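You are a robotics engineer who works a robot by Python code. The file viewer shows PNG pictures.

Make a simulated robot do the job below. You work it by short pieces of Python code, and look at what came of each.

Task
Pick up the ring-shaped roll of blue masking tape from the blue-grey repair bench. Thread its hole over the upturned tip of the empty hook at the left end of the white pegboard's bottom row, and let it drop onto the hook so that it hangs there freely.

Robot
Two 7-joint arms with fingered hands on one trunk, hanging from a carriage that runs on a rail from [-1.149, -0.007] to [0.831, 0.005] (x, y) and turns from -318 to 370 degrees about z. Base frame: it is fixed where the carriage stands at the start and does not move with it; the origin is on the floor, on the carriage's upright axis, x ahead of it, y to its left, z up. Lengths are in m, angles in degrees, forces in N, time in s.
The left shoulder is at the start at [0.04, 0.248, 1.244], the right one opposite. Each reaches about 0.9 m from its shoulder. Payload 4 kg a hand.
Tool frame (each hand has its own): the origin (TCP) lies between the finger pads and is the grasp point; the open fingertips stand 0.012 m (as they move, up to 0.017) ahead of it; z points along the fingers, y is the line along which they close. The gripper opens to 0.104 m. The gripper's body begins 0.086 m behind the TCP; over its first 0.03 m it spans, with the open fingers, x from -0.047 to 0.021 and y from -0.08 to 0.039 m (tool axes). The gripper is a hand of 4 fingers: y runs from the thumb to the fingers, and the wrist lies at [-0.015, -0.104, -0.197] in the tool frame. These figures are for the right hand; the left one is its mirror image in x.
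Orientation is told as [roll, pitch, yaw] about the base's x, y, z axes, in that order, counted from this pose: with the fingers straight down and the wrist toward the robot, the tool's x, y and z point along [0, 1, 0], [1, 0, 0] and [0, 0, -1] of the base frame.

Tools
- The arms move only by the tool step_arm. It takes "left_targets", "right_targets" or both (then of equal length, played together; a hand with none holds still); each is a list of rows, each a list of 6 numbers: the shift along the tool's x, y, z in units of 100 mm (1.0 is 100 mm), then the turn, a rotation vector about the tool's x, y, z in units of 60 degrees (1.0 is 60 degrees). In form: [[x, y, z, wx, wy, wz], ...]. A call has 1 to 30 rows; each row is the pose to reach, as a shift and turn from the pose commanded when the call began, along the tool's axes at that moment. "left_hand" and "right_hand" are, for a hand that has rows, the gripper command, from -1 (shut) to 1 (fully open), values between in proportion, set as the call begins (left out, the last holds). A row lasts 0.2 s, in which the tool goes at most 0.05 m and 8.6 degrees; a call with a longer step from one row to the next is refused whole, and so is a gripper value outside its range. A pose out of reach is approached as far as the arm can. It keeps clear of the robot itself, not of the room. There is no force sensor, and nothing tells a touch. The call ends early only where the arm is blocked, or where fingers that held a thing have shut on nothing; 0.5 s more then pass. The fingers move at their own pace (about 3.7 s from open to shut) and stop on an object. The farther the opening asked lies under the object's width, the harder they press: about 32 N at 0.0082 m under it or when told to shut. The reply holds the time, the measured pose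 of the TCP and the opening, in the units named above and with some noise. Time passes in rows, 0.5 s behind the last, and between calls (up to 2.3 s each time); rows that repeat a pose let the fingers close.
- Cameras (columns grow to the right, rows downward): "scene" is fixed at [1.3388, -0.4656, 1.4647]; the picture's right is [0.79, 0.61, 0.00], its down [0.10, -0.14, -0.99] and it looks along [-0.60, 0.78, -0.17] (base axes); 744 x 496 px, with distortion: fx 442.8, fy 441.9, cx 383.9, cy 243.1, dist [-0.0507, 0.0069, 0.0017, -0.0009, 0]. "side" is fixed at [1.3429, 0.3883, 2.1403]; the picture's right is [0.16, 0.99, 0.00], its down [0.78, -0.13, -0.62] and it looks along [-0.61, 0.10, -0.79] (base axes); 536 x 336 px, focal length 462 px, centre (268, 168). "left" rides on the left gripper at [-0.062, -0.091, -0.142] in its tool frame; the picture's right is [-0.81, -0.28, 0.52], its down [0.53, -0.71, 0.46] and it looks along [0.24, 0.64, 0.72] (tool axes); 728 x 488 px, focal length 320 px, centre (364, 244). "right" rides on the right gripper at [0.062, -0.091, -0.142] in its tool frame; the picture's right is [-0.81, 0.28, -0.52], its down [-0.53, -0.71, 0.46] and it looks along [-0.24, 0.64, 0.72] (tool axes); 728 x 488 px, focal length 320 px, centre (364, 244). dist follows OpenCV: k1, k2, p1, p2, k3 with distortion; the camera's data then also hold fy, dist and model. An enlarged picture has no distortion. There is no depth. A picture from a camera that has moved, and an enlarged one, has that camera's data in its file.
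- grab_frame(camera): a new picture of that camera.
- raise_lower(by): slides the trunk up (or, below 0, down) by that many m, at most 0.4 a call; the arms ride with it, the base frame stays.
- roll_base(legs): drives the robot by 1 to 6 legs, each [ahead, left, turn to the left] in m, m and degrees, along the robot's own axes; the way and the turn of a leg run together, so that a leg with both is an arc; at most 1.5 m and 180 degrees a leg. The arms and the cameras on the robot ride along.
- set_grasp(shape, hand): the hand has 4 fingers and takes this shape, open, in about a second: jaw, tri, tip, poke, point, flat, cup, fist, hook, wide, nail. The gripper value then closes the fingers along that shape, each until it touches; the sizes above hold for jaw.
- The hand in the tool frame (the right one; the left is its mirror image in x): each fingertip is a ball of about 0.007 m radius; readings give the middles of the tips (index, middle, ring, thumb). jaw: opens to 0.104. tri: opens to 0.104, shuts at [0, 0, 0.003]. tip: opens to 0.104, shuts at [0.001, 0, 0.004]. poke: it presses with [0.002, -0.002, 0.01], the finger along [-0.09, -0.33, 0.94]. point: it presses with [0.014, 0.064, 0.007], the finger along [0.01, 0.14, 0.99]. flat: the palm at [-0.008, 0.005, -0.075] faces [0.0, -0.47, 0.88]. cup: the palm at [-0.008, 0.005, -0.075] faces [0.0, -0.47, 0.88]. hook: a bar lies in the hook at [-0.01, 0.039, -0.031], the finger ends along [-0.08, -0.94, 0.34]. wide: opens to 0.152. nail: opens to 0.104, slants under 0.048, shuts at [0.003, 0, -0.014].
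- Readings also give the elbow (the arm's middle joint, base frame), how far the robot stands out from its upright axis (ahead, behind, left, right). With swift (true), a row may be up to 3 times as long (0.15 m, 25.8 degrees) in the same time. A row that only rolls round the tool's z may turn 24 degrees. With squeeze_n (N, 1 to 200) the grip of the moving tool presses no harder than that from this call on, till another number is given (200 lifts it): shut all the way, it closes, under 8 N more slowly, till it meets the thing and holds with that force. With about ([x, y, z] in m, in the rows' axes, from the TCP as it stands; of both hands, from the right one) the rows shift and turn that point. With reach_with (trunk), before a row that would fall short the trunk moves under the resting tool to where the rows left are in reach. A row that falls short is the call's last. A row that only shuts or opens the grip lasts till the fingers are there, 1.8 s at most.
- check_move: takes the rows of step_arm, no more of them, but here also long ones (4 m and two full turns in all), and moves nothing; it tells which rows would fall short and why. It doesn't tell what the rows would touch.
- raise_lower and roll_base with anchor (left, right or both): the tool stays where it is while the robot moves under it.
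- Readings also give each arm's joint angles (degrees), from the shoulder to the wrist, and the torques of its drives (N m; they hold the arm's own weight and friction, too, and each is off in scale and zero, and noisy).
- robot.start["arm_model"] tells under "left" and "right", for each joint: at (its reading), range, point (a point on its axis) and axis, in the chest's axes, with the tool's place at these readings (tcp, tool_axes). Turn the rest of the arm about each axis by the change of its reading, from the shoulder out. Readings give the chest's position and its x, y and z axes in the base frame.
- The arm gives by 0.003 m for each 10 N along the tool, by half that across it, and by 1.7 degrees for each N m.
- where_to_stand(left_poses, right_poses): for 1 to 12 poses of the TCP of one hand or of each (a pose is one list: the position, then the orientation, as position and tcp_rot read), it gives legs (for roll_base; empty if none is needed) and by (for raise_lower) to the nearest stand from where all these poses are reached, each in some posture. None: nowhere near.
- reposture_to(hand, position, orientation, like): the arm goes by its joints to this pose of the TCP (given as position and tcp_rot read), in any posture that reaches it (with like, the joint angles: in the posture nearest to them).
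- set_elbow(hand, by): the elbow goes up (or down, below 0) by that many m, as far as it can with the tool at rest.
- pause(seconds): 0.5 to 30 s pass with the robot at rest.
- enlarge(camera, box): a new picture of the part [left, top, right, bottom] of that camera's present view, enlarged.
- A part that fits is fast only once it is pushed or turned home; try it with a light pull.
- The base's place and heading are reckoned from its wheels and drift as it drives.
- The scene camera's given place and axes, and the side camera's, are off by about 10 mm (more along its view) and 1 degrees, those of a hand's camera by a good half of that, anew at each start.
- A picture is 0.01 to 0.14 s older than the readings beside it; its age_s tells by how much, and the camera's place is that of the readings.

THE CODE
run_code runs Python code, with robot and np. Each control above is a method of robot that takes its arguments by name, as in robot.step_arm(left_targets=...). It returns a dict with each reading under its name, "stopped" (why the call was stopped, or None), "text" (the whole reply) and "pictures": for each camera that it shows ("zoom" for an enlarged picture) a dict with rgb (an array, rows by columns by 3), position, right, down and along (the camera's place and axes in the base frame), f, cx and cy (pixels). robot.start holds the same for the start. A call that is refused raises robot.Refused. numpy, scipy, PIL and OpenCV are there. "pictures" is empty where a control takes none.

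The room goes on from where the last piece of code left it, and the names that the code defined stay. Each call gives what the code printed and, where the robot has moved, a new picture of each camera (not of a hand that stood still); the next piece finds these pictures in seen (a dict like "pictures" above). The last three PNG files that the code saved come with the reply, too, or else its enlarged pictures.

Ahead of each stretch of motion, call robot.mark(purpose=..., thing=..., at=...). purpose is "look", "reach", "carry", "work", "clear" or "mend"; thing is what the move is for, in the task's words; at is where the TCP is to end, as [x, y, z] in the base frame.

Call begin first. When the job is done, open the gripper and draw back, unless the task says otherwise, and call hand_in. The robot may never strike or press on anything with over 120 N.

Request:
begin()

```text
The code runs in /workdir/runs/start0.
time: 0.0
left_position: [0.4065, 0.3977, 1.1416]
left_tcp_rot: [0.0, 0.0, 0.0]
left_grip_width: 0.1039
left_shape: jaw
left_fingertips: [[-0.0056, 0.0584, 0.0032], [0.0114, 0.0594, 0.0047], [0.0275, 0.0602, 0.0], [-0.0004, -0.0593, 0.0019]]
left_joint angles: [-6.1, 67.1, 35.1, 133.7, 71.0, -94.1, 28.4]
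left_joint torques: [6.89, 9.32, 7.99, 0.03, -0.17, 0.41, 0.02]
left_elbow: [0.0551, 0.5526, 1.134]
right_position: [0.6052, -0.0349, 1.1284]
right_tcp_rot: [0.0, -0.1, 0.0]
right_grip_width: 0.1037
right_shape: jaw
right_fingertips: [[0.006, 0.0583, 0.003], [-0.0109, 0.0591, 0.0034], [-0.0276, 0.0593, -0.0002], [-0.0004, -0.0593, 0.0022]]
right_joint angles: [80.2, 22.1, -65.6, 93.3, -132.3, 94.1, -120.0]
right_joint torques: [20.63, 1.31, 7.19, 0.33, -0.65, -0.14, 0.04]
right_elbow: [0.3483, -0.3449, 1.2041]
trunk travel left (down, up): [-0.366, 0.397]
robot x, y, heading: [0.0025, 0.0016, 0.1]
stands out: [0.683, 0.094, 0.632, 0.421]
chest position: [-0.0006, 0.0002, 1.2436]
chest axes: [[1.0, 0.0, 0.0], [0.0, 1.0, 0.0], [0.0, 0.0, 1.0]]
at 0 s; pictures: scene, right, left, side
```

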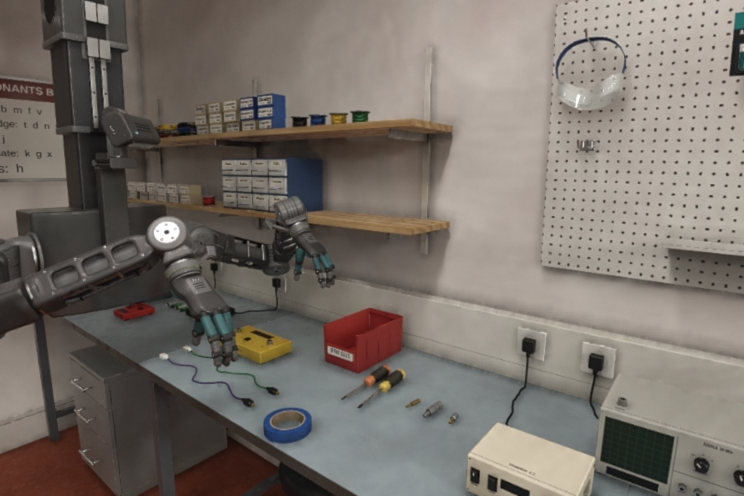

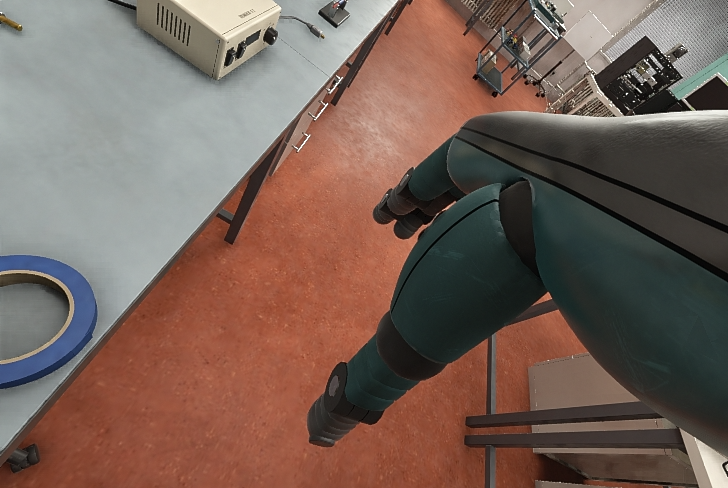

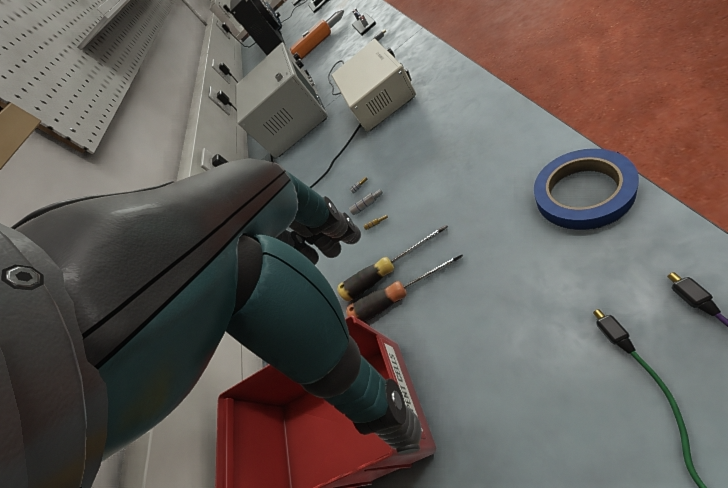

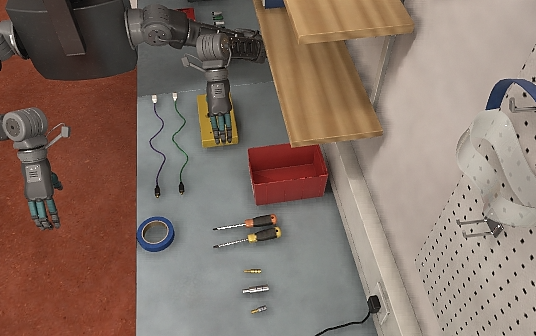

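```python
import json
s=robot.start
print(s.keys())
print(s['arm_model'])
for k,p in s['pictures'].items():
    print(k,{a:(b if a!='rgb' else b.shape) for a,b in p.items()})
z1=robot.enlarge(camera='scene',box=[550,115,634,171])
z2=robot.enlarge(camera='side',box=[440,195,530,255])
z3=robot.enlarge(camera='scene',box=[240,390,340,460])
print(z1['text'])
print({a:(b if a!='rgb' else b.shape) for a,b in z1['pictures']['zoom'].items()})
```

```text
dict_keys(['stopped', 'text', 'time', 'left_position', 'left_tcp_rot', 'left_grip_width', 'left_shape', 'left_fingertips', 'left_joint angles', 'left_joint torques', 'left_elbow', 'right_position', 'right_tcp_rot', 'right_grip_width', 'right_shape', 'right_fingertips', 'right_joint angles', 'right_joint torques', 'right_elbow', 'trunk travel left (down, up)', 'robot x, y, heading', 'stands out', 'chest position', 'chest axes', 'pictures', 'arm_model'])
{'left': {'at': [-6.13, 67.09, 35.14, 133.72, 71.02, -94.12, 28.38], 'range': [[-66.0, 170.0], [-23.0, 147.0], [-147.0, 147.0], [2.0, 144.0], [-164.0, 164.0], [-115.0, 115.0], [-172.0, 172.0]], 'point': [[0.04, 0.1765, 0.0], [0.04, 0.2483, 0.0], [0.0359, 0.3379, -0.0377], [0.0532, 0.5541, -0.112], [0.1447, 0.5259, -0.0454], [0.3019, 0.4124, 0.0945], [0.335, 0.4124, 0.0506]], 'axis': [[0.0, -1.0, 0.0], [0.9943, 0.0, -0.1068], [0.0416, -0.9211, 0.387], [0.4918, -0.3183, -0.8104], [-0.6573, 0.4747, -0.5853], [-0.38, -0.8795, -0.2865], [-0.6019, -0.0001, 0.7986]], 'slides': [False, False, False, False, False, False, False], 'tcp': [0.4063, 0.3975, -0.1028], 'tool_axes': [[0.0004, 1.0, 0.0004], [1.0, -0.0004, 0.0001], [0.0001, 0.0004, -1.0]]}, 'right': {'at': [80.23, 22.14, -65.59, 93.32, -132.31, 94.13, -119.99], 'range': [[-66.0, 170.0], [-23.0, 147.0], [-147.0, 147.0], [2.0, 144.0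], [-164.0, 164.0], [-115.0, 115.0], [-172.0, 172.0]], 'point': [[0.04, -0.1765, 0.0], [0.04, -0.2483, 0.0], [0.1288, -0.285, -0.0153], [0.3487, -0.3446, -0.0402], [0.4174, -0.2575, -0.0042], [0.5022, -0.051, 0.0812], [0.5353, -0.051, 0.0373]], 'axis': [[0.0, -1.0, 0.0], [-0.1697, 0.0, -0.9855], [0.9129, -0.3768, -0.1572], [0.001, -0.3828, 0.9238], [0.3547, 0.8639, 0.3575], [-0.6921, 0.4997, -0.5208], [0.6014, 0.0003, -0.7989]], 'slides': [False, False, False, False, False, False, False], 'tcp': [0.6065, -0.0359, -0.1161], 'tool_axes': [[-0.0003, 1.0, 0.0002], [1.0, 0.0003, -0.0005], [-0.0005, 0.0002, -1.0]]}}
scene {'position': array([ 1.3388, -0.4656,  1.4647]), 'right': array([0.7924, 0.61  , 0.    ]), 'down': array([ 0.1039, -0.135 , -0.9854]), 'along': array([-0.6011,  0.7808, -0.1703]), 'f': 442.8, 'cx': 383.9, 'cy': 243.1, 'fy': 441.9, 'dist': array([-0.0507,  0.0069,  0.0017, -0.0009,  0.    ]), 'model': 'radial', 'age_s': 0.112, 'rgb': (496, 744, 3)}
right {'position': array([0.5163, 0.0269, 1.272 ]), 'right': array([ 0.276 , -0.811 ,  0.5159]), 'down': array([-0.7133, -0.5326, -0.4555]), 'along': array([ 0.6442, -0.2423, -0.7254]), 'f': 319.9, 'cx': 364.0, 'cy': 244.0, 'age_s': 0.098, 'rgb': (488, 728, 3)}
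left {'position': array([0.3151, 0.3348, 1.2839]), 'right': array([-0.275 , -0.8098, -0.5182]), 'down': array([-0.7138,  0.533 , -0.4543]), 'along': array([ 0.6441,  0.2449, -0.7247]), 'f': 319.9, 'cx': 364.0, 'cy': 244.0, 'age_s': 0.113, 'rgb': (488, 728, 3)}
side {'position': array([1.3429, 0.3883, 2.1403]), 'right': array([0.1625, 0.9867, 0.    ]), 'down': array([ 0.7762, -0.1279, -0.6174]), 'along': array([-0.6092,  0.1004, -0.7867]), 'f': 461.6, 'cx': 268.0, 'cy': 168.0, 'age_s': 0.098, 'rgb': (336, 536, 3)}
8.44 times; it has an f, cx and cy of its own
{'position': array([ 1.3388, -0.4656,  1.4647]), 'right': array([0.7924, 0.61  , 0.    ]), 'down': array([ 0.1039, -0.135 , -0.9854]), 'along': array([-0.6011,  0.7808, -0.1703]), 'f': 3736.6, 'cx': -1416.2, 'cy': 1113.7, 'age_s': 0.112, 'rgb': (500, 744, 3)}
at 0 s; pictures: 002_zoom.png, 003_zoom.png, 004_zoom.png
```

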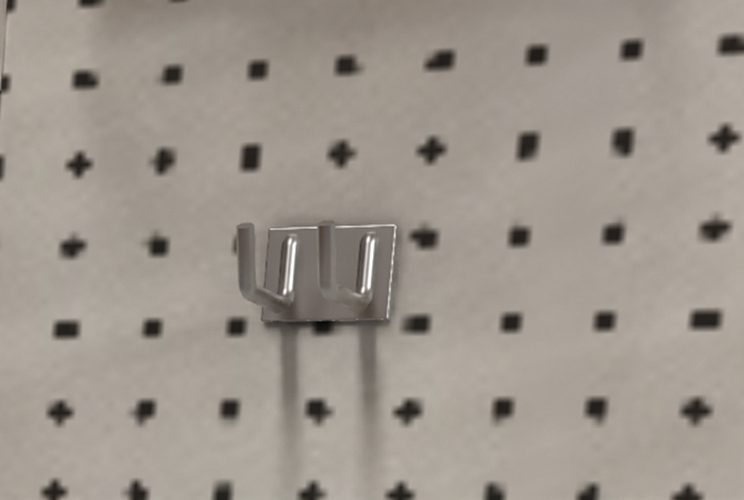

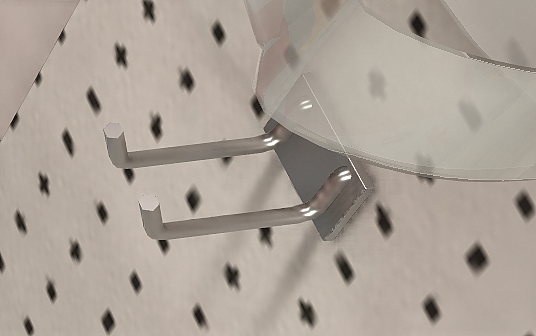

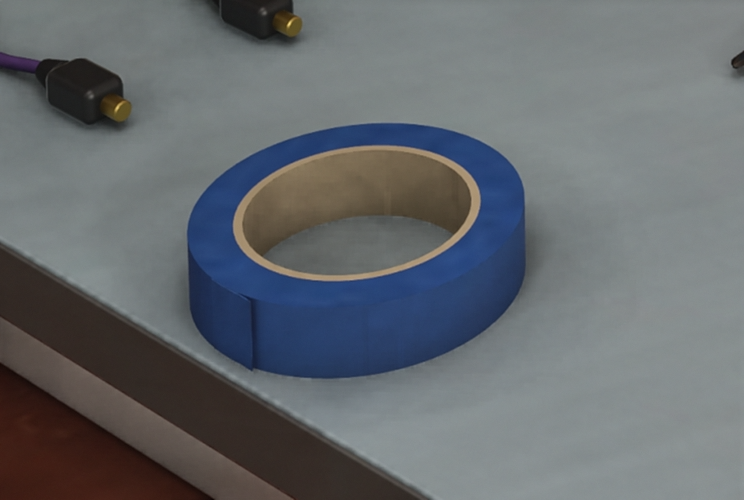

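```python
import cv2
from PIL import Image
def ray(p,u,v):
    if 'dist' in p and p.get('dist') is not None:
        K=np.array([[p['f'],0,p['cx']],[0,p['fy'],p['cy']],[0,0,1]])
        x,y=cv2.undistortPoints(np.array([[[u,v]]],float),K,np.array(p['dist'])).ravel()
    else:
        x=(u-p['cx'])/p['f'];y=(v-p['cy'])/p['f']
    d=np.array(p['right'])*x+np.array(p['down'])*y+np.array(p['along'])
    return np.array(p['position']),d/np.linalg.norm(d)
def tri(rs):
    A=np.zeros((3,3));b=np.zeros(3)
    for o,d in rs:
        M=np.eye(3)-np.outer(d,d);A+=M;b+=M@o
    X=np.linalg.solve(A,b)
    return X,[float(np.linalg.norm(np.cross(X-o,d))) for o,d in rs]
def proj(p,X):
    X=np.atleast_2d(X)-np.array(p['position'])
    x=X@np.array(p['right']);y=X@np.array(p['down']);z=X@np.array(p['along'])
    x=x/z;y=y/z
    if p.get('dist') is not None:
        k1,k2,p1,p2,k3=p['dist'];r=x*x+y*y
        s_=1+k1*r+k2*r*r+k3*r**3
        x,y=x*s_+2*p1*x*y+p2*(r+2*x*x),y*s_+p1*(r+2*y*y)+2*p2*x*y
    return np.c_[p['cx']+p['f']*x,p['cy']+p.get('fy',p['f'])*y]
Z1=z1['pictures']['zoom'];Z2=z2['pictures']['zoom'];Z3=z3['pictures']['zoom']
np.set_printoptions(precision=4,suppress=True)
for n,a,b in [('tipL',(245,226),(113,130)),('tipR',(326,224),(149,202)),('bendL',(247,294),(120,161)),('bendR',(327,293),(156,231)),('rootL',(287,301),(271,142)),('rootR',(365,299),(308,212)),('topR',(370,238),(347,175)),('plate TR',(396,225),(366,189)),('plate BR',(389,319),(325,241))]:
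    print(n,tri([ray(Z1,*a),ray(Z2,*b)]))
z4=robot.enlarge(camera='scene',box=[500,0,744,300])
z5=robot.enlarge(camera='side',box=[110,205,200,262])
z6=robot.enlarge(camera='left',box=[510,135,666,240])
```

```text
tipL (array([1.0283, 0.7351, 1.5381]), [0.0077876793139708975, 0.007787679313971097])
tipR (array([1.0507, 0.7355, 1.5377]), [0.0076475877145432015, 0.007647587714543725])
bendL (array([1.0279, 0.744 , 1.5187]), [0.007921376032109666, 0.00792137603210984])
bendR (array([1.0501, 0.7448, 1.5182]), [0.00782976788610069, 0.007829767886101017])
rootL (array([1.0286, 0.7886, 1.5181]), [0.00788462624282551, 0.007884626242825566])
rootR (array([1.051 , 0.7887, 1.5179]), [0.007707978066541963, 0.007707978066541325])
topR (array([1.0505, 0.7925, 1.5362]), [0.007399996703193477, 0.007399996703193155])
plate TR (array([1.0573, 0.793 , 1.5398]), [0.007519336169549602, 0.007519336169549282])
plate BR (array([1.0573, 0.793 , 1.5118]), [0.007644156601597767, 0.007644156601597448])
at 0 s; pictures: 005_zoom.png, 006_zoom.png, 007_zoom.png
```

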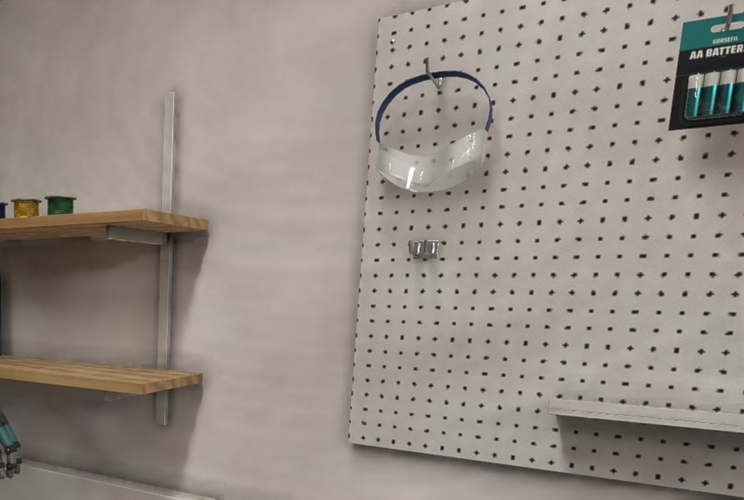

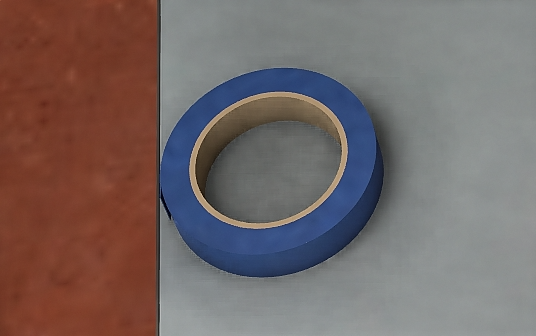

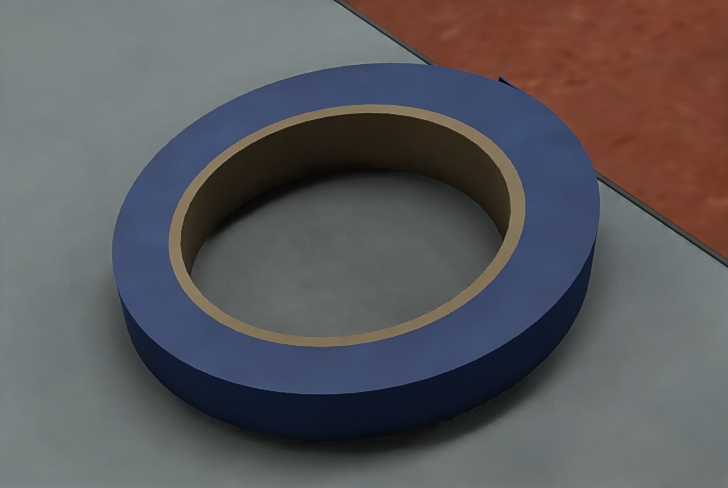

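```python
Z5=z5['pictures']['zoom'];Z6=z6['pictures']['zoom']
z7=robot.enlarge(camera='right',box=[0,240,230,394]);Z7=z7['pictures']['zoom']
def bluemask(rgb):
    r=rgb.astype(float)
    return ((r[...,2]-r[...,0])/(r[...,2]+r[...,0]+10)>0.17).astype(np.uint8)
inner={}
for n,Z in [('scene',Z3),('side',Z5),('left',Z6)]:
    m=bluemask(Z['rgb'])
    m=cv2.morphologyEx(m,cv2.MORPH_OPEN,np.ones((3,3)))
    cs,h=cv2.findContours(m,cv2.RETR_CCOMP,cv2.CHAIN_APPROX_NONE)
    hs=[c for c,hh in zip(cs,h[0]) if hh[3]>=0]
    c=max(hs,key=cv2.contourArea)[:,0,:]
    inner[n]=c
    print(n,cv2.fitEllipse(c))
from scipy.optimize import least_squares
def onz(p,uv,z):
    out=[]
    for u,v in uv:
        o,d=ray(p,u,v);out.append(o+d*(z-o[2])/d[2])
    return np.array(out)
def circ(P):
    A=np.c_[2*P[:,:2],np.ones(len(P))];b=(P[:,:2]**2).sum(1)
    s_=np.linalg.lstsq(A,b,rcond=None)[0];r=np.sqrt(s_[2]+s_[0]**2+s_[1]**2)
    return s_[:2],r,np.std(np.linalg.norm(P[:,:2]-s_[:2],axis=1))
for z in [0.88,0.9,0.92,0.94]:
    for n,Z in [('scene',Z3),('side',Z5),('left',Z6)]:
        print(z,n,circ(onz(Z,inner[n][::5],z)))
z8=robot.enlarge(camera='scene',box=[170,270,290,380]);Z8=z8['pictures']['zoom']
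z9=robot.enlarge(camera='side',box=[0,100,130,240]);Z9=z9['pictures']['zoom']
```

```text
scene ((356.240234375, 212.6741180419922), (134.3863983154297, 251.4814453125), 81.65193939208984)
side ((267.9712829589844, 159.67132568359375), (133.601318359375, 164.13072204589844), 67.2820053100586)
left ((346.55908203125, 225.08909606933594), (240.5953826904297, 362.67657470703125), 79.76011657714844)
0.88 scene (array([0.5828, 0.1455]), np.float64(0.04117309099339592), np.float64(0.0003704794633793116))
0.88 side (array([0.5603, 0.1588]), np.float64(0.042105143934953716), np.float64(0.00017785803567997094))
0.88 left (array([0.557, 0.168]), np.float64(0.04054229411112631), np.float64(9.146442714345909e-05))
0.9 scene (array([0.6086, 0.1246]), np.float64(0.03976474172049044), np.float64(0.0003578070001202148))
0.9 side (array([0.5728, 0.1624]), np.float64(0.0414369674065857), np.float64(0.00017503556427347892))
0.9 left (array([0.5451, 0.1762]), np.float64(0.038534752932065264), np.float64(8.693536415046906e-05))
0.92 scene (array([0.6345, 0.1037]), np.float64(0.03835639244758717), np.float64(0.0003451345368611385))
0.92 side (array([0.5852, 0.1661]), np.float64(0.040768790878221314), np.float64(0.00017221309286699055))
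0.92 left (array([0.5331, 0.1845]), np.float64(0.03652721175300325), np.float64(8.240630115747988e-05))
0.94 scene (array([0.6603, 0.0828]), np.float64(0.036948043174681616), np.float64(0.00033246207360205317))
0.94 side (array([0.5976, 0.1697]), np.float64(0.04010061434985067), np.float64(0.00016939062146049537))
0.94 left (array([0.5211, 0.1928]), np.float64(0.034519670573940904), np.float64(7.787723816448629e-05))
at 0 s; pictures: 008_zoom.png, 009_zoom.png, 010_zoom.png
```

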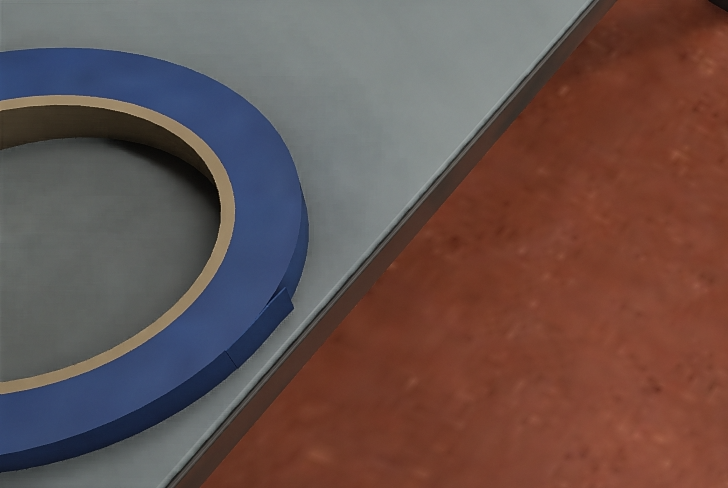

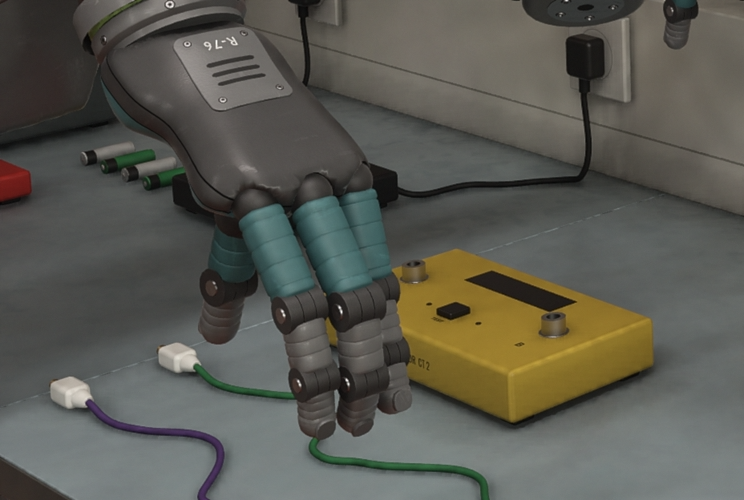

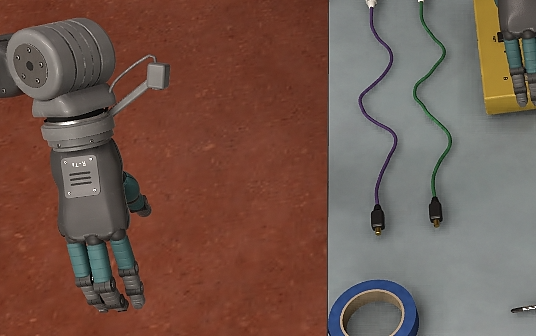

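```python
def zoom(c,b): return robot.enlarge(camera=c,box=b)['pictures']['zoom']
A1=zoom('scene',[330,350,480,450])
A2=zoom('side',[170,205,346,320])
A3=zoom('left',[300,160,520,307])
```

```text
at 0 s; pictures: 011_zoom.png, 012_zoom.png, 013_zoom.png
```

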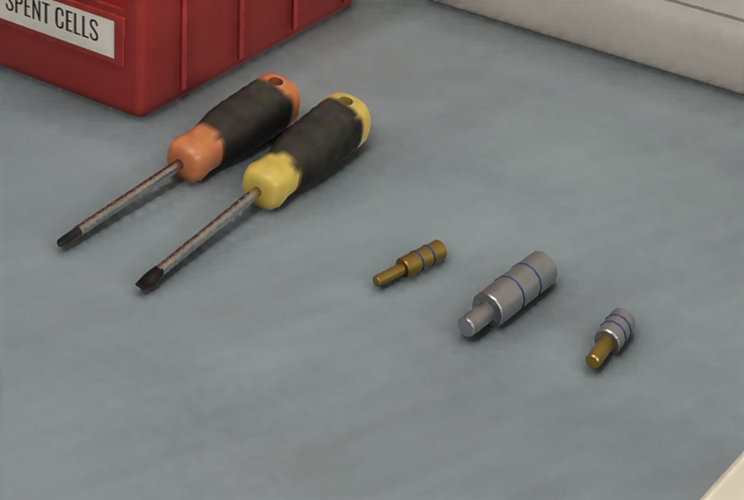

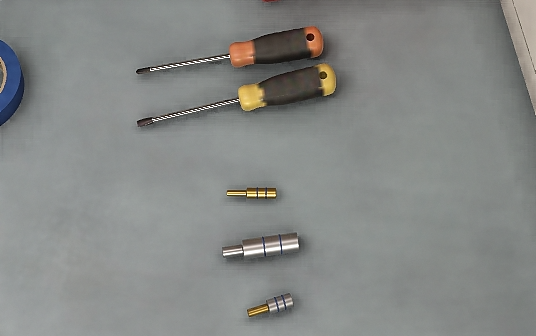

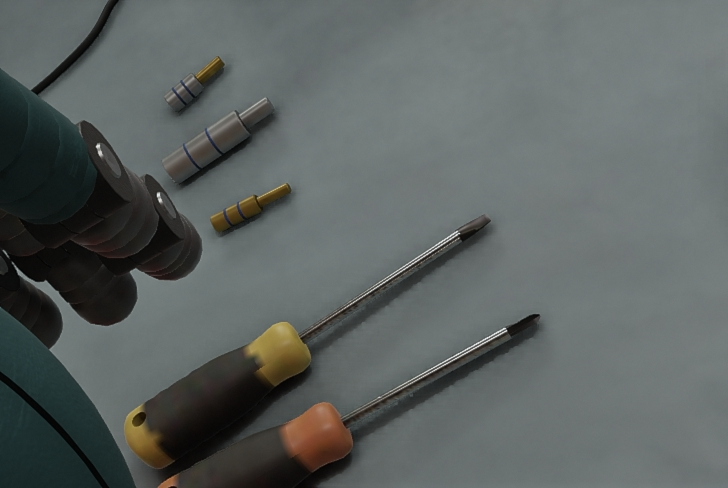

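```python
B1=zoom('scene',[450,385,616,496])
B2=zoom('right',[0,0,300,200])
B3=zoom('left',[290,25,460,139])
```

```text
at 0 s; pictures: 014_zoom.png, 015_zoom.png, 016_zoom.png
```

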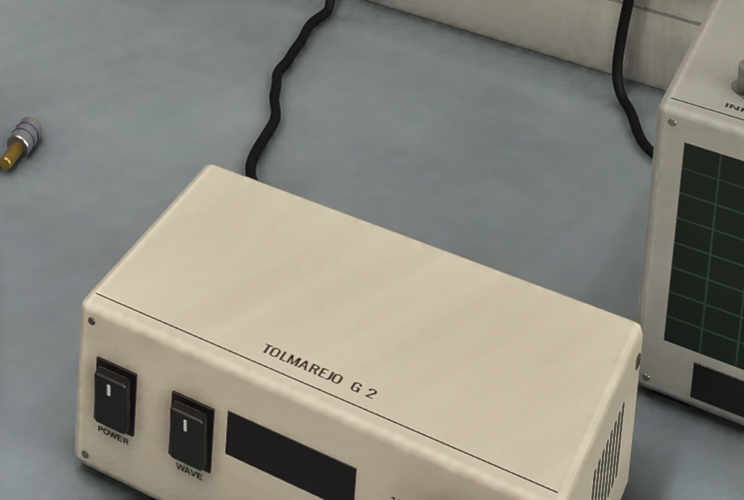

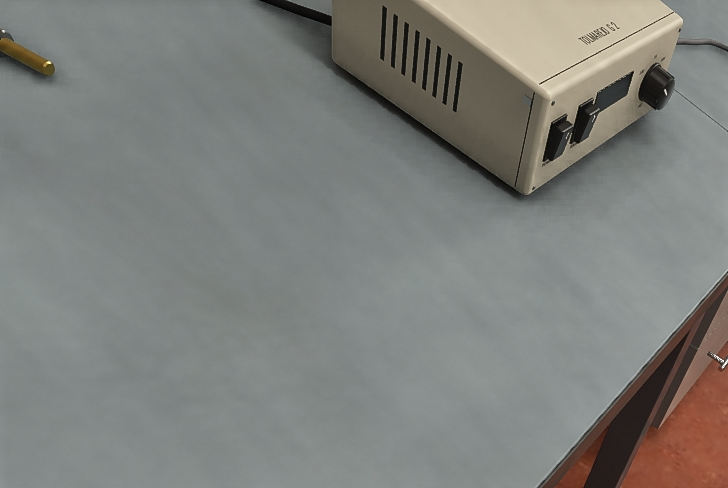

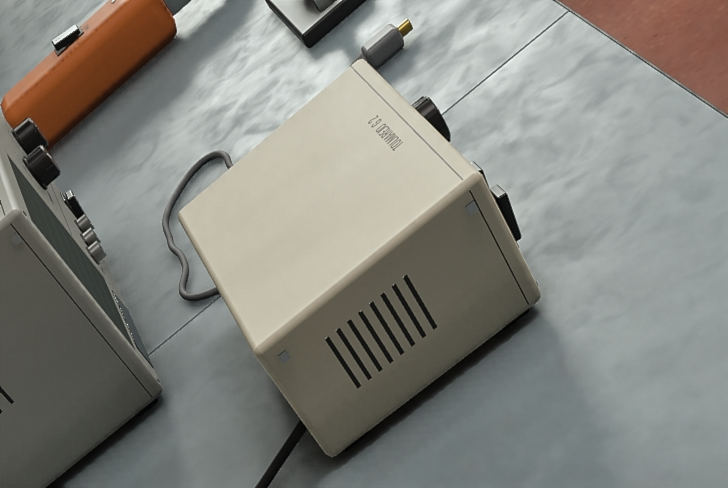

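```python
C1=zoom('scene',[500,210,620,290])
C2=zoom('side',[390,220,490,283])
C3=zoom('left',[0,50,180,170])
```

```text
at 0 s; pictures: 017_zoom.png, 018_zoom.png, 019_zoom.png
```

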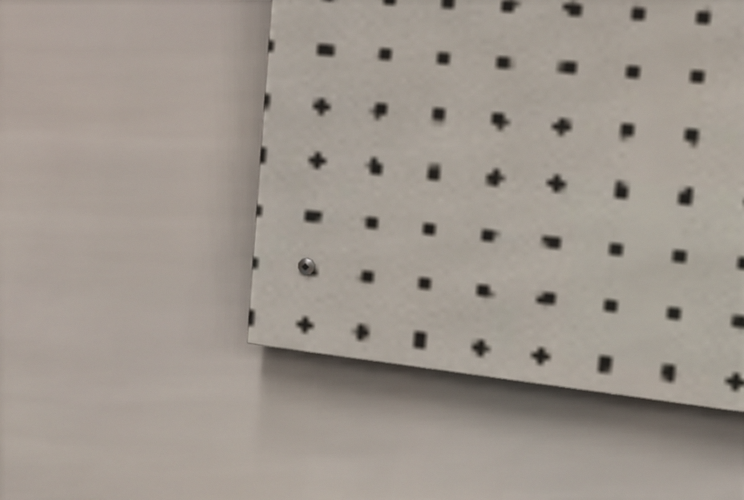

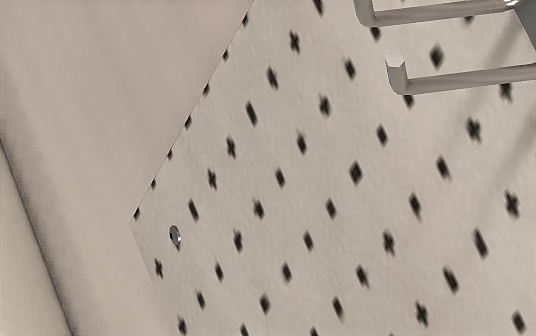

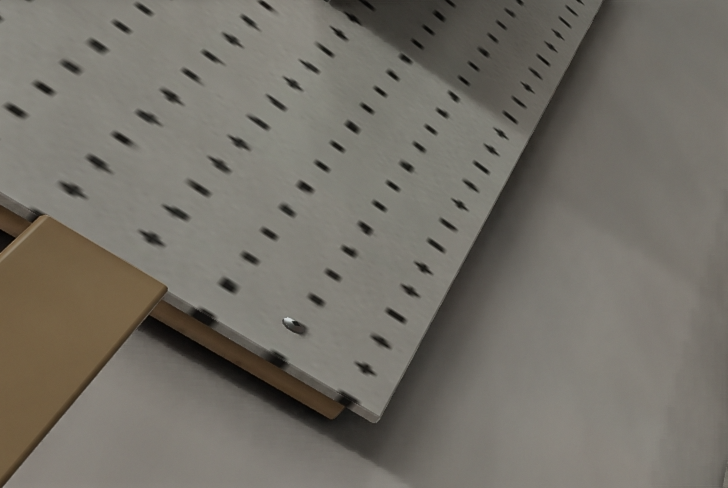

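```python
D1=zoom('scene',[260,230,365,300])
D2=zoom('side',[175,100,265,157])
D3=zoom('scene',[490,20,700,160])
```

```text
at 0 s; pictures: 020_zoom.png, 021_zoom.png, 022_zoom.png
```

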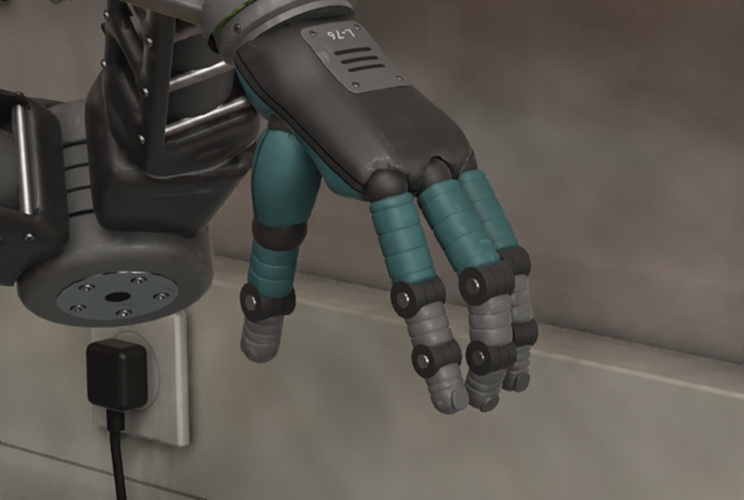

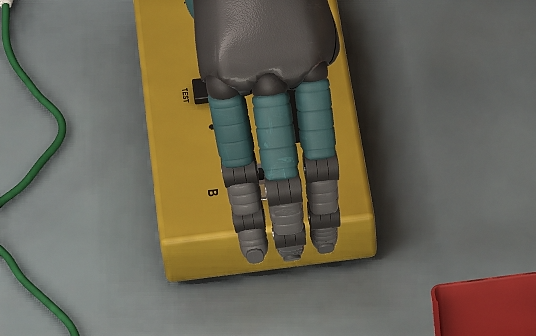

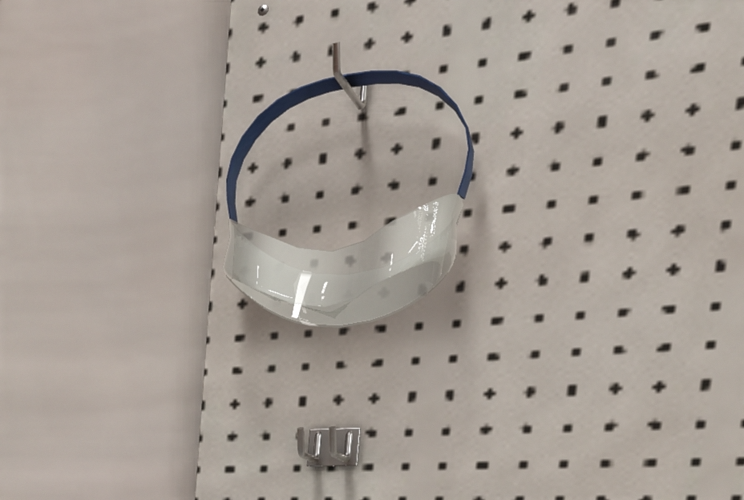

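```python
from scipy.spatial.transform import Rotation as Rot
R0=np.array([[0,1,0],[1,0,0],[0,0,-1.]]).T
def Rof(rpy): return Rot.from_euler('xyz',rpy,degrees=True).as_matrix()@R0
def rpyof(R): return Rot.from_matrix(R@R0.T).as_euler('xyz',degrees=True)
def corr(p,c):
    Rc=np.c_[p['right'],p['down'],p['along']]
    R2=Rc@Rot.from_rotvec(c[:3]).as_matrix()
    q=dict(p);q['right'],q['down'],q['along']=R2.T;q['position']=np.array(p['position'])+Rc@c[3:]
    return q
obs={
'sdO':[('scene',A1,58,243),('side',A2,136,71.5),('left',A3,540,316)],
'sdY':[('scene',A1,139,288),('side',A2,137,124),('left',A3,489,217.5)],
'sdYh':[('scene',A1,346,101),('side',A2,323,75),('left',A3,139,419)],
'sdOs':[('scene',A1,179,165),('side',A2,230,56),('left',A3,344,420)],
'sdYs':[('scene',A1,256,193),('side',A2,239,99.5),('left',A3,302,337)],
'c1':[('scene',A1,378,281),('side',A2,227,193),('left',A3,289,187)],
'c2':[('scene',A1,466,327),('side',A2,223,252),('left',A3,269,104)],
'c3':[('scene',A1,593,361),('side',A2,248,313),('left',A3,221,61.5),('right',B2,49,68)],
'ps1':[('scene',B1,96,293.5),('right',B2,539,84),('left',B3,463,180)],
'ps2':[('scene',B1,557,492),('right',B2,674,12),('left',B3,352,67)],
'ps3':[('scene',B1,91.5,321),('right',B2,553,103)],
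'ps4':[('scene',B1,85,455),('right',B2,533.5,187.5)],
'pbc':[('scene',C1,247,343),('side',C2,129,221),('left',C3,380,417)],
'pbs':[('scene',C1,307,267),('side',C2,175,236),('left',C3,293,325)],
'tipL':[('scene',Z1,245,226),('side',Z2,113,130)],
'tipR':[('scene',Z1,326,224),('side',Z2,149,202)],
'pTR':[('scene',Z1,396,225),('side',Z2,366,189)],
'pBR':[('scene',Z1,389,319),('side',Z2,325,241)],
'bendL':[('scene',Z1,247,294),('side',Z2,120,161)],
'bendR':[('scene',Z1,327,293),('side',Z2,156,231)],
'rootL':[('scene',Z1,287,301),('side',Z2,271,142)],
'rootR':[('scene',Z1,365,299),('side',Z2,308,212)],
}
def tips(r,h): return np.array(r[h+'_position'])+np.array(r[h+'_fingertips'])@Rof(r[h+'_tcp_rot']).T
TL=tips(s,'left');TR=tips(s,'right')
known=[('scene',D1,449,397,TL[0]),('scene',D1,483,395,TL[1]),('scene',D1,515,378,TL[2]),('scene',D1,259,346,TL[3]),
('side',D2,254,249,TL[0]),('side',D2,290,248,TL[1]),('side',D2,324,240,TL[2]),
('scene',Z8,394,398,TR[0]),('scene',Z8,355,418,TR[1]),('scene',Z8,317,420,TR[2]),('scene',Z8,216,328,TR[3]),
('side',Z9,136,301,TR[0]),('side',Z9,114,303,TR[1]),('side',Z9,94,304,TR[2]),('side',Z9,143,209,TR[3])]
# tape inner circle in right cam
m=bluemask(Z7['rgb']);m=cv2.morphologyEx(m,cv2.MORPH_OPEN,np.ones((3,3)))
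nl,lab=cv2.connectedComponents(1-m);mm=(lab==lab[250,50]).astype(np.uint8)
c=max(cv2.findContours(mm,cv2.RETR_EXTERNAL,cv2.CHAIN_APPROX_NONE)[0],key=cv2.contourArea)[:,0,:]
inner['right']=c[c[:,0]>3]
circ_obs=[('scene',Z3,inner['scene']),('side',Z5,inner['side']),('left',Z6,inner['left']),('right',Z7,inner['right'])]
circ_obs=[(a,b,c[np.linspace(0,len(c)-1,16).astype(int)]) for a,b,c in circ_obs]
cams=['scene','side','left','right']
def solveBA():
    names=list(obs)
    X0=np.array([tri([ray(p,u,v) for _,p,u,v in obs[n]])[0] for n in names])
    def res(x):
        C={c:x[6*i:6*i+6] for i,c in enumerate(cams)}
        T=x[24:28];X=x[28:].reshape(-1,3);r=[]
        for c in cams:
            k=1 if c in('scene','side') else 0.55
            r+=list(C[c][:3]/np.radians(0.7*k))+list(C[c][3:]/(np.array([.007,.007,.012])*k))
        for n,Xn in zip(names,X):
            for c,p,u,v in obs[n]:
                r+=list((proj(corr(p,C[c]),Xn)[0]-[u,v])/1.5)
        for c,p,u,v,Xn in known:
            d=np.linalg.norm(Xn-p['position'])
            r+=list((proj(corr(p,C[c]),Xn)[0]-[u,v])/(0.002*p['f']/d))
        for c,p,uv in circ_obs:
            P=onz(corr(p,C[c]),uv,T[2]);r+=list((np.linalg.norm(P[:,:2]-T[:2],axis=1)-T[3])/0.0006)
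        return np.array(r)
    sol=least_squares(res,np.r_[np.zeros(24),0.56,0.16,0.875,0.041,X0.ravel()],x_scale=0.01)
    x=sol.x;cov=np.linalg.inv(sol.jac.T@sol.jac);sd=np.sqrt(np.diag(cov))
    C={c:x[6*i:6*i+6] for i,c in enumerate(cams)}
    print('cost',sol.cost,len(sol.fun),np.abs(sol.fun).max())
    for c in cams: print(c,np.degrees(C[c][:3]),C[c][3:])
    print('tape',x[24:28],sd[24:28])
    P={n:x[28+3*i:31+3*i] for i,n in enumerate(names)}
    for i,n in enumerate(names): print(n,P[n],sd[28+3*i:31+3*i])
    return C,x[24:28],P
C,T,P=solveBA()
p6=corr(Z6,C['left']);p3=corr(Z3,C['scene'])
print('outer',np.linalg.norm(onz(p6,[(112,255),(400,63),(600,205),(320,394)],T[2])[:,:2]-T[:2],axis=1))
print('hole',np.linalg.norm(onz(p6,[(181,243),(370,113),(511,208),(325,337)],T[2])[:,:2]-T[:2],axis=1))
for z in T[2]-np.array([.02,.024,.025,.028,.03]): print(z,np.linalg.norm(onz(p3,[(330,378),(450,352),(370,215)],z)[:,:2]-T[:2],axis=1))
print('flap',onz(p3,[(253,298)],T[2])-T[:3])
```

```text
cost 30.784890692202563 232 3.3334325898677593
scene [ 0.4312  0.0226 -0.8247] [-0.0039  0.0024  0.021 ]
side [-0.2885  0.0687 -0.1967] [0.0022 0.0019 0.0243]
left [ 0.3661 -0.4151 -0.3192] [-0.0025 -0.0004  0.001 ]
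right [-0.3515 -0.0809 -0.2953] [-0.0004  0.0048  0.0125]
tape [0.5678 0.1682 0.8763 0.0414] [0.0012 0.0009 0.0011 0.0001]
sdO [0.576  0.344  0.8571] [0.0014 0.0012 0.0015]
sdY [0.6387 0.3391 0.856 ] [0.0013 0.0012 0.0015]
sdYh [0.6273 0.5387 0.8828] [0.0015 0.0016 0.0017]
sdOs [0.5772 0.445  0.8631] [0.0014 0.0014 0.0016]
sdYs [0.6314 0.4477 0.8629] [0.0014 0.0014 0.0016]
c1 [0.7316 0.4224 0.8563] [0.0014 0.0014 0.0016]
c2 [0.7944 0.4103 0.8597] [0.0014 0.0015 0.0017]
c3 [0.8577 0.4263 0.8575] [0.0014 0.0016 0.0018]
ps1 [0.9998 0.2478 0.9363] [0.0016 0.0015 0.0016]
ps2 [1.1903 0.2492 0.936 ] [0.0019 0.002  0.0021]
ps3 [1.0027 0.2383 0.9295] [0.0016 0.0016 0.0018]
ps4 [1.0027 0.2385 0.8643] [0.0017 0.0017 0.0019]
pbc [0.9317 0.7826 1.2011] [0.0016 0.0022 0.0021]
pbs [0.957  0.7819 1.2405] [0.0016 0.0023 0.0021]
tipL [1.0233 0.7246 1.5432] [0.0018 0.0025 0.0023]
tipR [1.0452 0.725  1.5431] [0.0019 0.0025 0.0023]
pTR [1.0518 0.7797 1.5461] [0.0019 0.0026 0.0024]
pBR [1.0519 0.7799 1.5188] [0.0019 0.0026 0.0024]
bendL [1.023  0.7333 1.5244] [0.0018 0.0025 0.0023]
bendR [1.0447 0.734  1.5243] [0.0018 0.0025 0.0023]
rootL [1.0239 0.7758 1.5244] [0.0019 0.0026 0.0023]
rootR [1.0457 0.7758 1.5246] [0.0019 0.0026 0.0024]
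outer [0.0556 0.0557 0.056  0.0559]
hole [0.0376 0.0378 0.0382 0.038 ]
0.8563103540300844 [0.0631 0.0628 0.0297]
0.8523103540300844 [0.0571 0.0575 0.0364]
0.8513103540300844 [0.0556 0.0562 0.038 ]
0.8483103540300844 [0.0511 0.0523 0.043 ]
0.8463103540300844 [0.0482 0.0499 0.0463]
flap [[ 0.0134 -0.0544  0.    ]]
at 0 s; pictures: none, as the robot has not moved
```

```python
Sc=corr(s['pictures']['scene'],C['scene']);Sd=corr(s['pictures']['side'],C['side'])
print('low shelf front corner',tri([ray(Sc,413,228),ray(Sd,291,141)]))
print('low shelf back corner',tri([ray(Sc,449,222),ray(Sd,383,131)]))
print('up shelf front',tri([ray(Sc,415,120),ray(Sd,298,36)]))
print('up shelf back',tri([ray(Sc,452,126),ray(Sd,414,25)]))
print('bin',tri([ray(Sc,356,336),ray(Sd,253,183)]),tri([ray(Sc,403,316),ray(Sd,328,175)]))
def ony(p,u,v,y):
    o,d=ray(p,u,v);return o+d*(y-o[1])/d[1]
pD=corr(D3,C['scene'])
for y in (0.70,0.74,0.78): print('goggle bottom',ony(pD,320,326,y),ony(pD,226,275,y),ony(pD,455,265,y))
print('tray',ony(Sc,665,245,0.70),ony(Sc,670,240,0.78))
for z in (1.62,1.65,1.68): print('goggle front',onz(Sd,[(457,150)],z))
def rows_for(Rc,pc,poses):
    return [list(Rc.T@(np.array(p)-pc)/0.1)+list(np.degrees(Rot.from_matrix(Rc.T@R).as_rotvec())/60) for p,R in poses]
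def Rhang(phi):
    y=np.array([np.cos(np.radians(phi)),0,np.sin(np.radians(phi))]);z=np.array([0,1.,0]);return np.c_[np.cross(y,z),y,z]
for phi in (-30,0,30,60,90):
    R=Rhang(phi)
    for h in ('left','right'):
        r=robot.where_to_stand(**{h+'_poses':[[1.05,0.75,1.5]+list(rpyof(R)),[1.05,0.64,1.52]+list(rpyof(R))]})
        print(phi,h,rpyof(R),r['text'])
print(robot.check_move(left_targets=rows_for(Rof([0,0,0]),np.array(s['left_position']),[([0.615,0.168,0.95],Rof([0,0,0])),([0.615,0.168,0.87],Rof([0,0,0]))]))['text'])
E1=zoom('side',[400,60,536,260])
```

```text
low shelf front corner (array([0.6384, 0.5645, 1.3031]), [0.004194459113505736, 0.0041944591135057])
low shelf back corner (array([0.6311, 0.7891, 1.2977]), [0.0011031594736162402, 0.0011031594736164911])
up shelf front (array([0.6378, 0.5647, 1.5966]), [0.003199509688876912, 0.0031995096888774786])
up shelf back (array([0.6318, 0.7872, 1.5971]), [0.002202223807521767, 0.002202223807522201])
bin (array([0.5033, 0.4846, 0.9746]), [0.0006843808764966839, 0.0006843808764967303]) (array([0.5093, 0.7181, 0.9761]), [0.0007419678213430992, 0.0007419678213431899])
goggle bottom [1.0368 0.7    1.6124] [0.9688 0.7    1.6533] [1.1191 0.7    1.6461]
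goggle bottom [1.0269 0.74   1.6177] [0.9565 0.74   1.6601] [1.112  0.74   1.6526]
goggle bottom [1.0169 0.78   1.6231] [0.9442 0.78   1.6668] [1.1049 0.78   1.6591]
tray [1.2375 0.7    1.3051] [1.2408 0.78   1.3077]
goggle front [[0.9574 0.7261 1.62  ]]
goggle front [[0.9797 0.7061 1.65  ]]
goggle front [[1.0021 0.6861 1.68  ]]
-30 left [90. 30.  0.] legs: [[0.5315, 0.0031, 0.0]]
by: 0.1
-30 right [90. 30.  0.] legs: [[0.5315, 0.0031, 0.0], [0.0, 0.0, 90.0]]
by: 0.2
0 left [90.  0.  0.] legs: [[0.5193, 0.003, 0.0]]
by: 0.1
0 right [90.  0.  0.] legs: [[0.5193, 0.003, 0.0], [0.0, 0.0, 90.0]]
by: 0.2
30 left [ 90. -30.   0.] legs: [[0.5193, 0.003, 0.0]]
by: 0.0
30 right [ 90. -30.   0.] legs: [[0.5315, 0.0031, 0.0], [0.0, 0.0, 90.0]]
by: 0.1
60 left [ 90. -60.   0.] legs: [[0.5315, 0.0031, 0.0]]
by: 0.0
60 right [ 90. -60.   0.] legs: [[0.5943, 0.0035, 0.0], [0.0, 0.0, 90.0]]
by: 0.1
solution.py:74: UserWarning: Gimbal lock detected. Setting third angle to zero since it is not possible to uniquely determine all angles.
90 left [ 90. -90.   0.] legs: [[0.5943, 0.0035, 0.0]]
by: 0.0
90 right [ 90. -90.   0.] legs: [[0.6702, 0.0039, 0.0], [0.0, 0.0, 90.0]]
by: 0.0
every row is in reach
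left fingertips at the last pose, as now bent (base frame): [[0.673, 0.162, 0.866], [0.674, 0.179, 0.865], [0.675, 0.196, 0.869], [0.556, 0.168, 0.867]]
at 0 s; pictures: scene, side, 034_zoom.png
```

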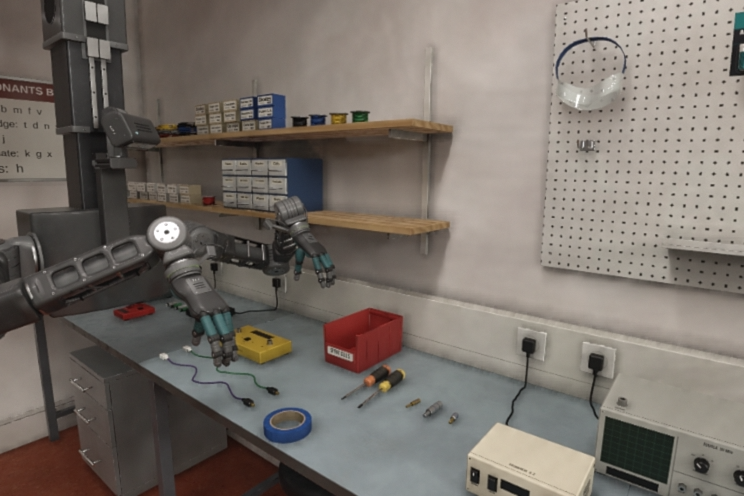

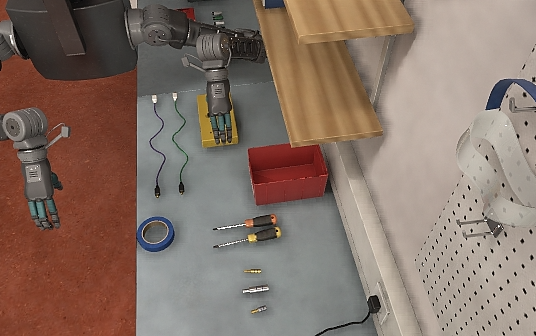

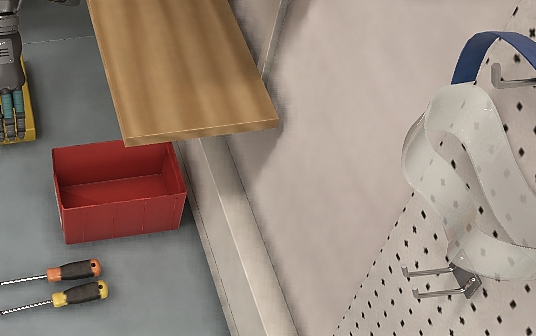

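```python
AM=s['arm_model']
def fk(h,q):
    m=AM[h];R=np.eye(3);t=np.zeros(3);pts=[];axs=[]
    for a,p,ax,qq in zip(m['at'],m['point'],m['axis'],q):
        p=np.array(p);ax=np.array(ax)/np.linalg.norm(ax)
        pts.append(R@p+t);axs.append(R@ax)
        Rj=Rot.from_rotvec(ax*np.radians(qq-a)).as_matrix()
        t=R@(p-Rj@p)+t;R=R@Rj
    return R@np.array(m['tcp'])+t,R@np.array(m['tool_axes']).T,np.array(pts),np.array(axs)
def ik(h,q,p,R,it=60,null=0.0):
    q=np.array(q,float);rg=np.array(AM[h]['range'])
    for i in range(it):
        pp,RR,pts,axs=fk(h,q)
        e=np.r_[p-pp,0.3*Rot.from_matrix(R@RR.T).as_rotvec()]
        J=np.r_[np.cross(axs,pp-pts).T,0.3*axs.T]
        Ji=J.T@np.linalg.inv(J@J.T+1e-4*np.eye(6))
        dq=Ji@e
        if null and i<it-10:
            u=(q-rg.mean(1))/(np.ptp(rg,axis=1)/2)
            dq+=(np.eye(7)-Ji@J)@(-null*u**3)
        elif np.linalg.norm(e)<1e-5: break
        q=np.clip(q+np.degrees(np.clip(dq,-.2,.2)),rg[:,0],rg[:,1])
    return q,np.linalg.norm(e)
from scipy.spatial.transform import Slerp
def sl(Ra,Rb,t): return Rot.from_rotvec(t*Rot.from_matrix(Rb@Ra.T).as_rotvec()).as_matrix()@Ra
def sim(h,q,way,null):
    for (pa,Ra,ca),(pb,Rb,cb) in zip(way[:-1],way[1:]):
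        worst=0
        for t in np.linspace(0,1,11)[1:]:
            c=np.array(ca)*(1-t)+np.array(cb)*t
            q,e=ik(h,q,np.array(pa)*(1-t)+np.array(pb)*t-c,sl(Ra,Rb,t),it=25,null=null);worst=max(worst,e)
        pts=fk(h,q)[2]+c
        print('  ',np.round(q),'elbow',pts[3].round(3),'wrist',pts[5].round(3),round(worst,4))
c0=np.array([0,0,1.244]);Rd=Rof([0,0,0])
for null in (0,0.05):
  for phi in (0,30):
    print('null',null,'phi',phi)
    c1=np.array([0.65,0,1.244]);c2=c1+[0,0,0.15]
    sim('left',AM['left']['at'],[(s['left_position'],Rd,c0),([0.615,0.168,0.95],Rd,c0),([0.615,0.168,0.87],Rd,c0),([0.55,0.25,1.1],Rd,c0),([0.43,0.45,1.37],Rhang(phi),c0),([1.08,0.45,1.52],Rhang(phi),c2),([1.08,0.755,1.52],Rhang(phi),c2)],null)
```

```text
null 0 phi 0
   [-66. 147.  44.  99.  61. -42.  85.] elbow [0.308 0.407 1.339] wrist [0.512 0.188 1.153] 0.0102
   [-66. 147.  37.  96.  50. -36.  99.] elbow [0.308 0.409 1.337] wrist [0.525 0.227 1.127] 0.107
   [-36. 131.  34. 116.  80. -47.  65.] elbow [0.192 0.482 1.413] wrist [0.446 0.265 1.297] 0.0625
   [  5. 147.  11. 135.  53. -87.  27.] elbow [0.046 0.42  1.521] wrist [0.326 0.253 1.385] 0.0
   [  5. 147.  11. 135.  53. -87.  27.] elbow [0.696 0.42  1.671] wrist [0.976 0.253 1.535] 0.0
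   [ 24. 132. -32. 109.  25. -49.  16.] elbow [0.632 0.5   1.592] wrist [0.976 0.558 1.535] 0.0
null 0 phi 30
   [-66. 147.  44.  99.  61. -42.  85.] elbow [0.308 0.407 1.339] wrist [0.512 0.188 1.153] 0.0102
   [-66. 147.  37.  96.  50. -36.  99.] elbow [0.308 0.409 1.337] wrist [0.525 0.227 1.127] 0.107
   [-36. 131.  34. 116.  80. -47.  65.] elbow [0.192 0.482 1.413] wrist [0.446 0.265 1.297] 0.0625
   [  -3.  147.   10.  137.   36. -104.   58.] elbow [0.084 0.42  1.517] wrist [0.332 0.253 1.331] 0.0
   [  -3.  147.   10.  137.   36. -104.   58.] elbow [0.734 0.42  1.667] wrist [0.982 0.253 1.481] 0.0
   [ 14. 135. -35. 111.   3. -64.  65.] elbow [0.662 0.489 1.612] wrist [0.982 0.558 1.481] 0.0
null 0.05 phi 0
   [-66. 147.  44.  99.  61. -42.  85.] elbow [0.308 0.407 1.339] wrist [0.512 0.188 1.153] 0.0102
   [-66. 147.  37.  96.  50. -36.  99.] elbow [0.308 0.409 1.337] wrist [0.525 0.227 1.127] 0.1071
   [-37. 130.  36. 116.  80. -48.  65.] elbow [0.193 0.487 1.404] wrist [0.446 0.265 1.297] 0.0626
   [ -0. 132.  20. 135.  46. -98.  18.] elbow [0.07  0.481 1.471] wrist [0.326 0.253 1.385] 0.0
   [  -2.  130.   22.  135.   44. -100.   16.] elbow [0.725 0.49  1.61 ] wrist [0.976 0.253 1.535] 0.0
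   [ 48. 113. -37. 109.  23. -58.  -8.] elbow [0.626 0.555 1.485] wrist [0.976 0.558 1.535] 0.0
null 0.05 phi 30
   [-66. 147.  44.  99.  61. -42.  85.] elbow [0.308 0.407 1.339] wrist [0.512 0.188 1.153] 0.0102
   [-66. 147.  37.  96.  50. -36.  99.] elbow [0.308 0.409 1.337] wrist [0.525 0.227 1.127] 0.1071
   [-37. 130.  36. 116.  80. -48.  65.] elbow [0.193 0.487 1.404] wrist [0.446 0.265 1.297] 0.0626
   [  -6.  135.   16.  137.   27. -110.   48.] elbow [0.096 0.472 1.475] wrist [0.332 0.253 1.331] 0.0
   [ -11.  127.   22.  137.   21. -113.   40.] elbow [0.756 0.501 1.589] wrist [0.982 0.253 1.481] 0.0
   [ 48. 112. -45. 111.  -5. -63.  35.] elbow [0.629 0.557 1.479] wrist [0.982 0.558 1.481] 0.0
at 0 s; pictures: none, as the robot has not moved
```

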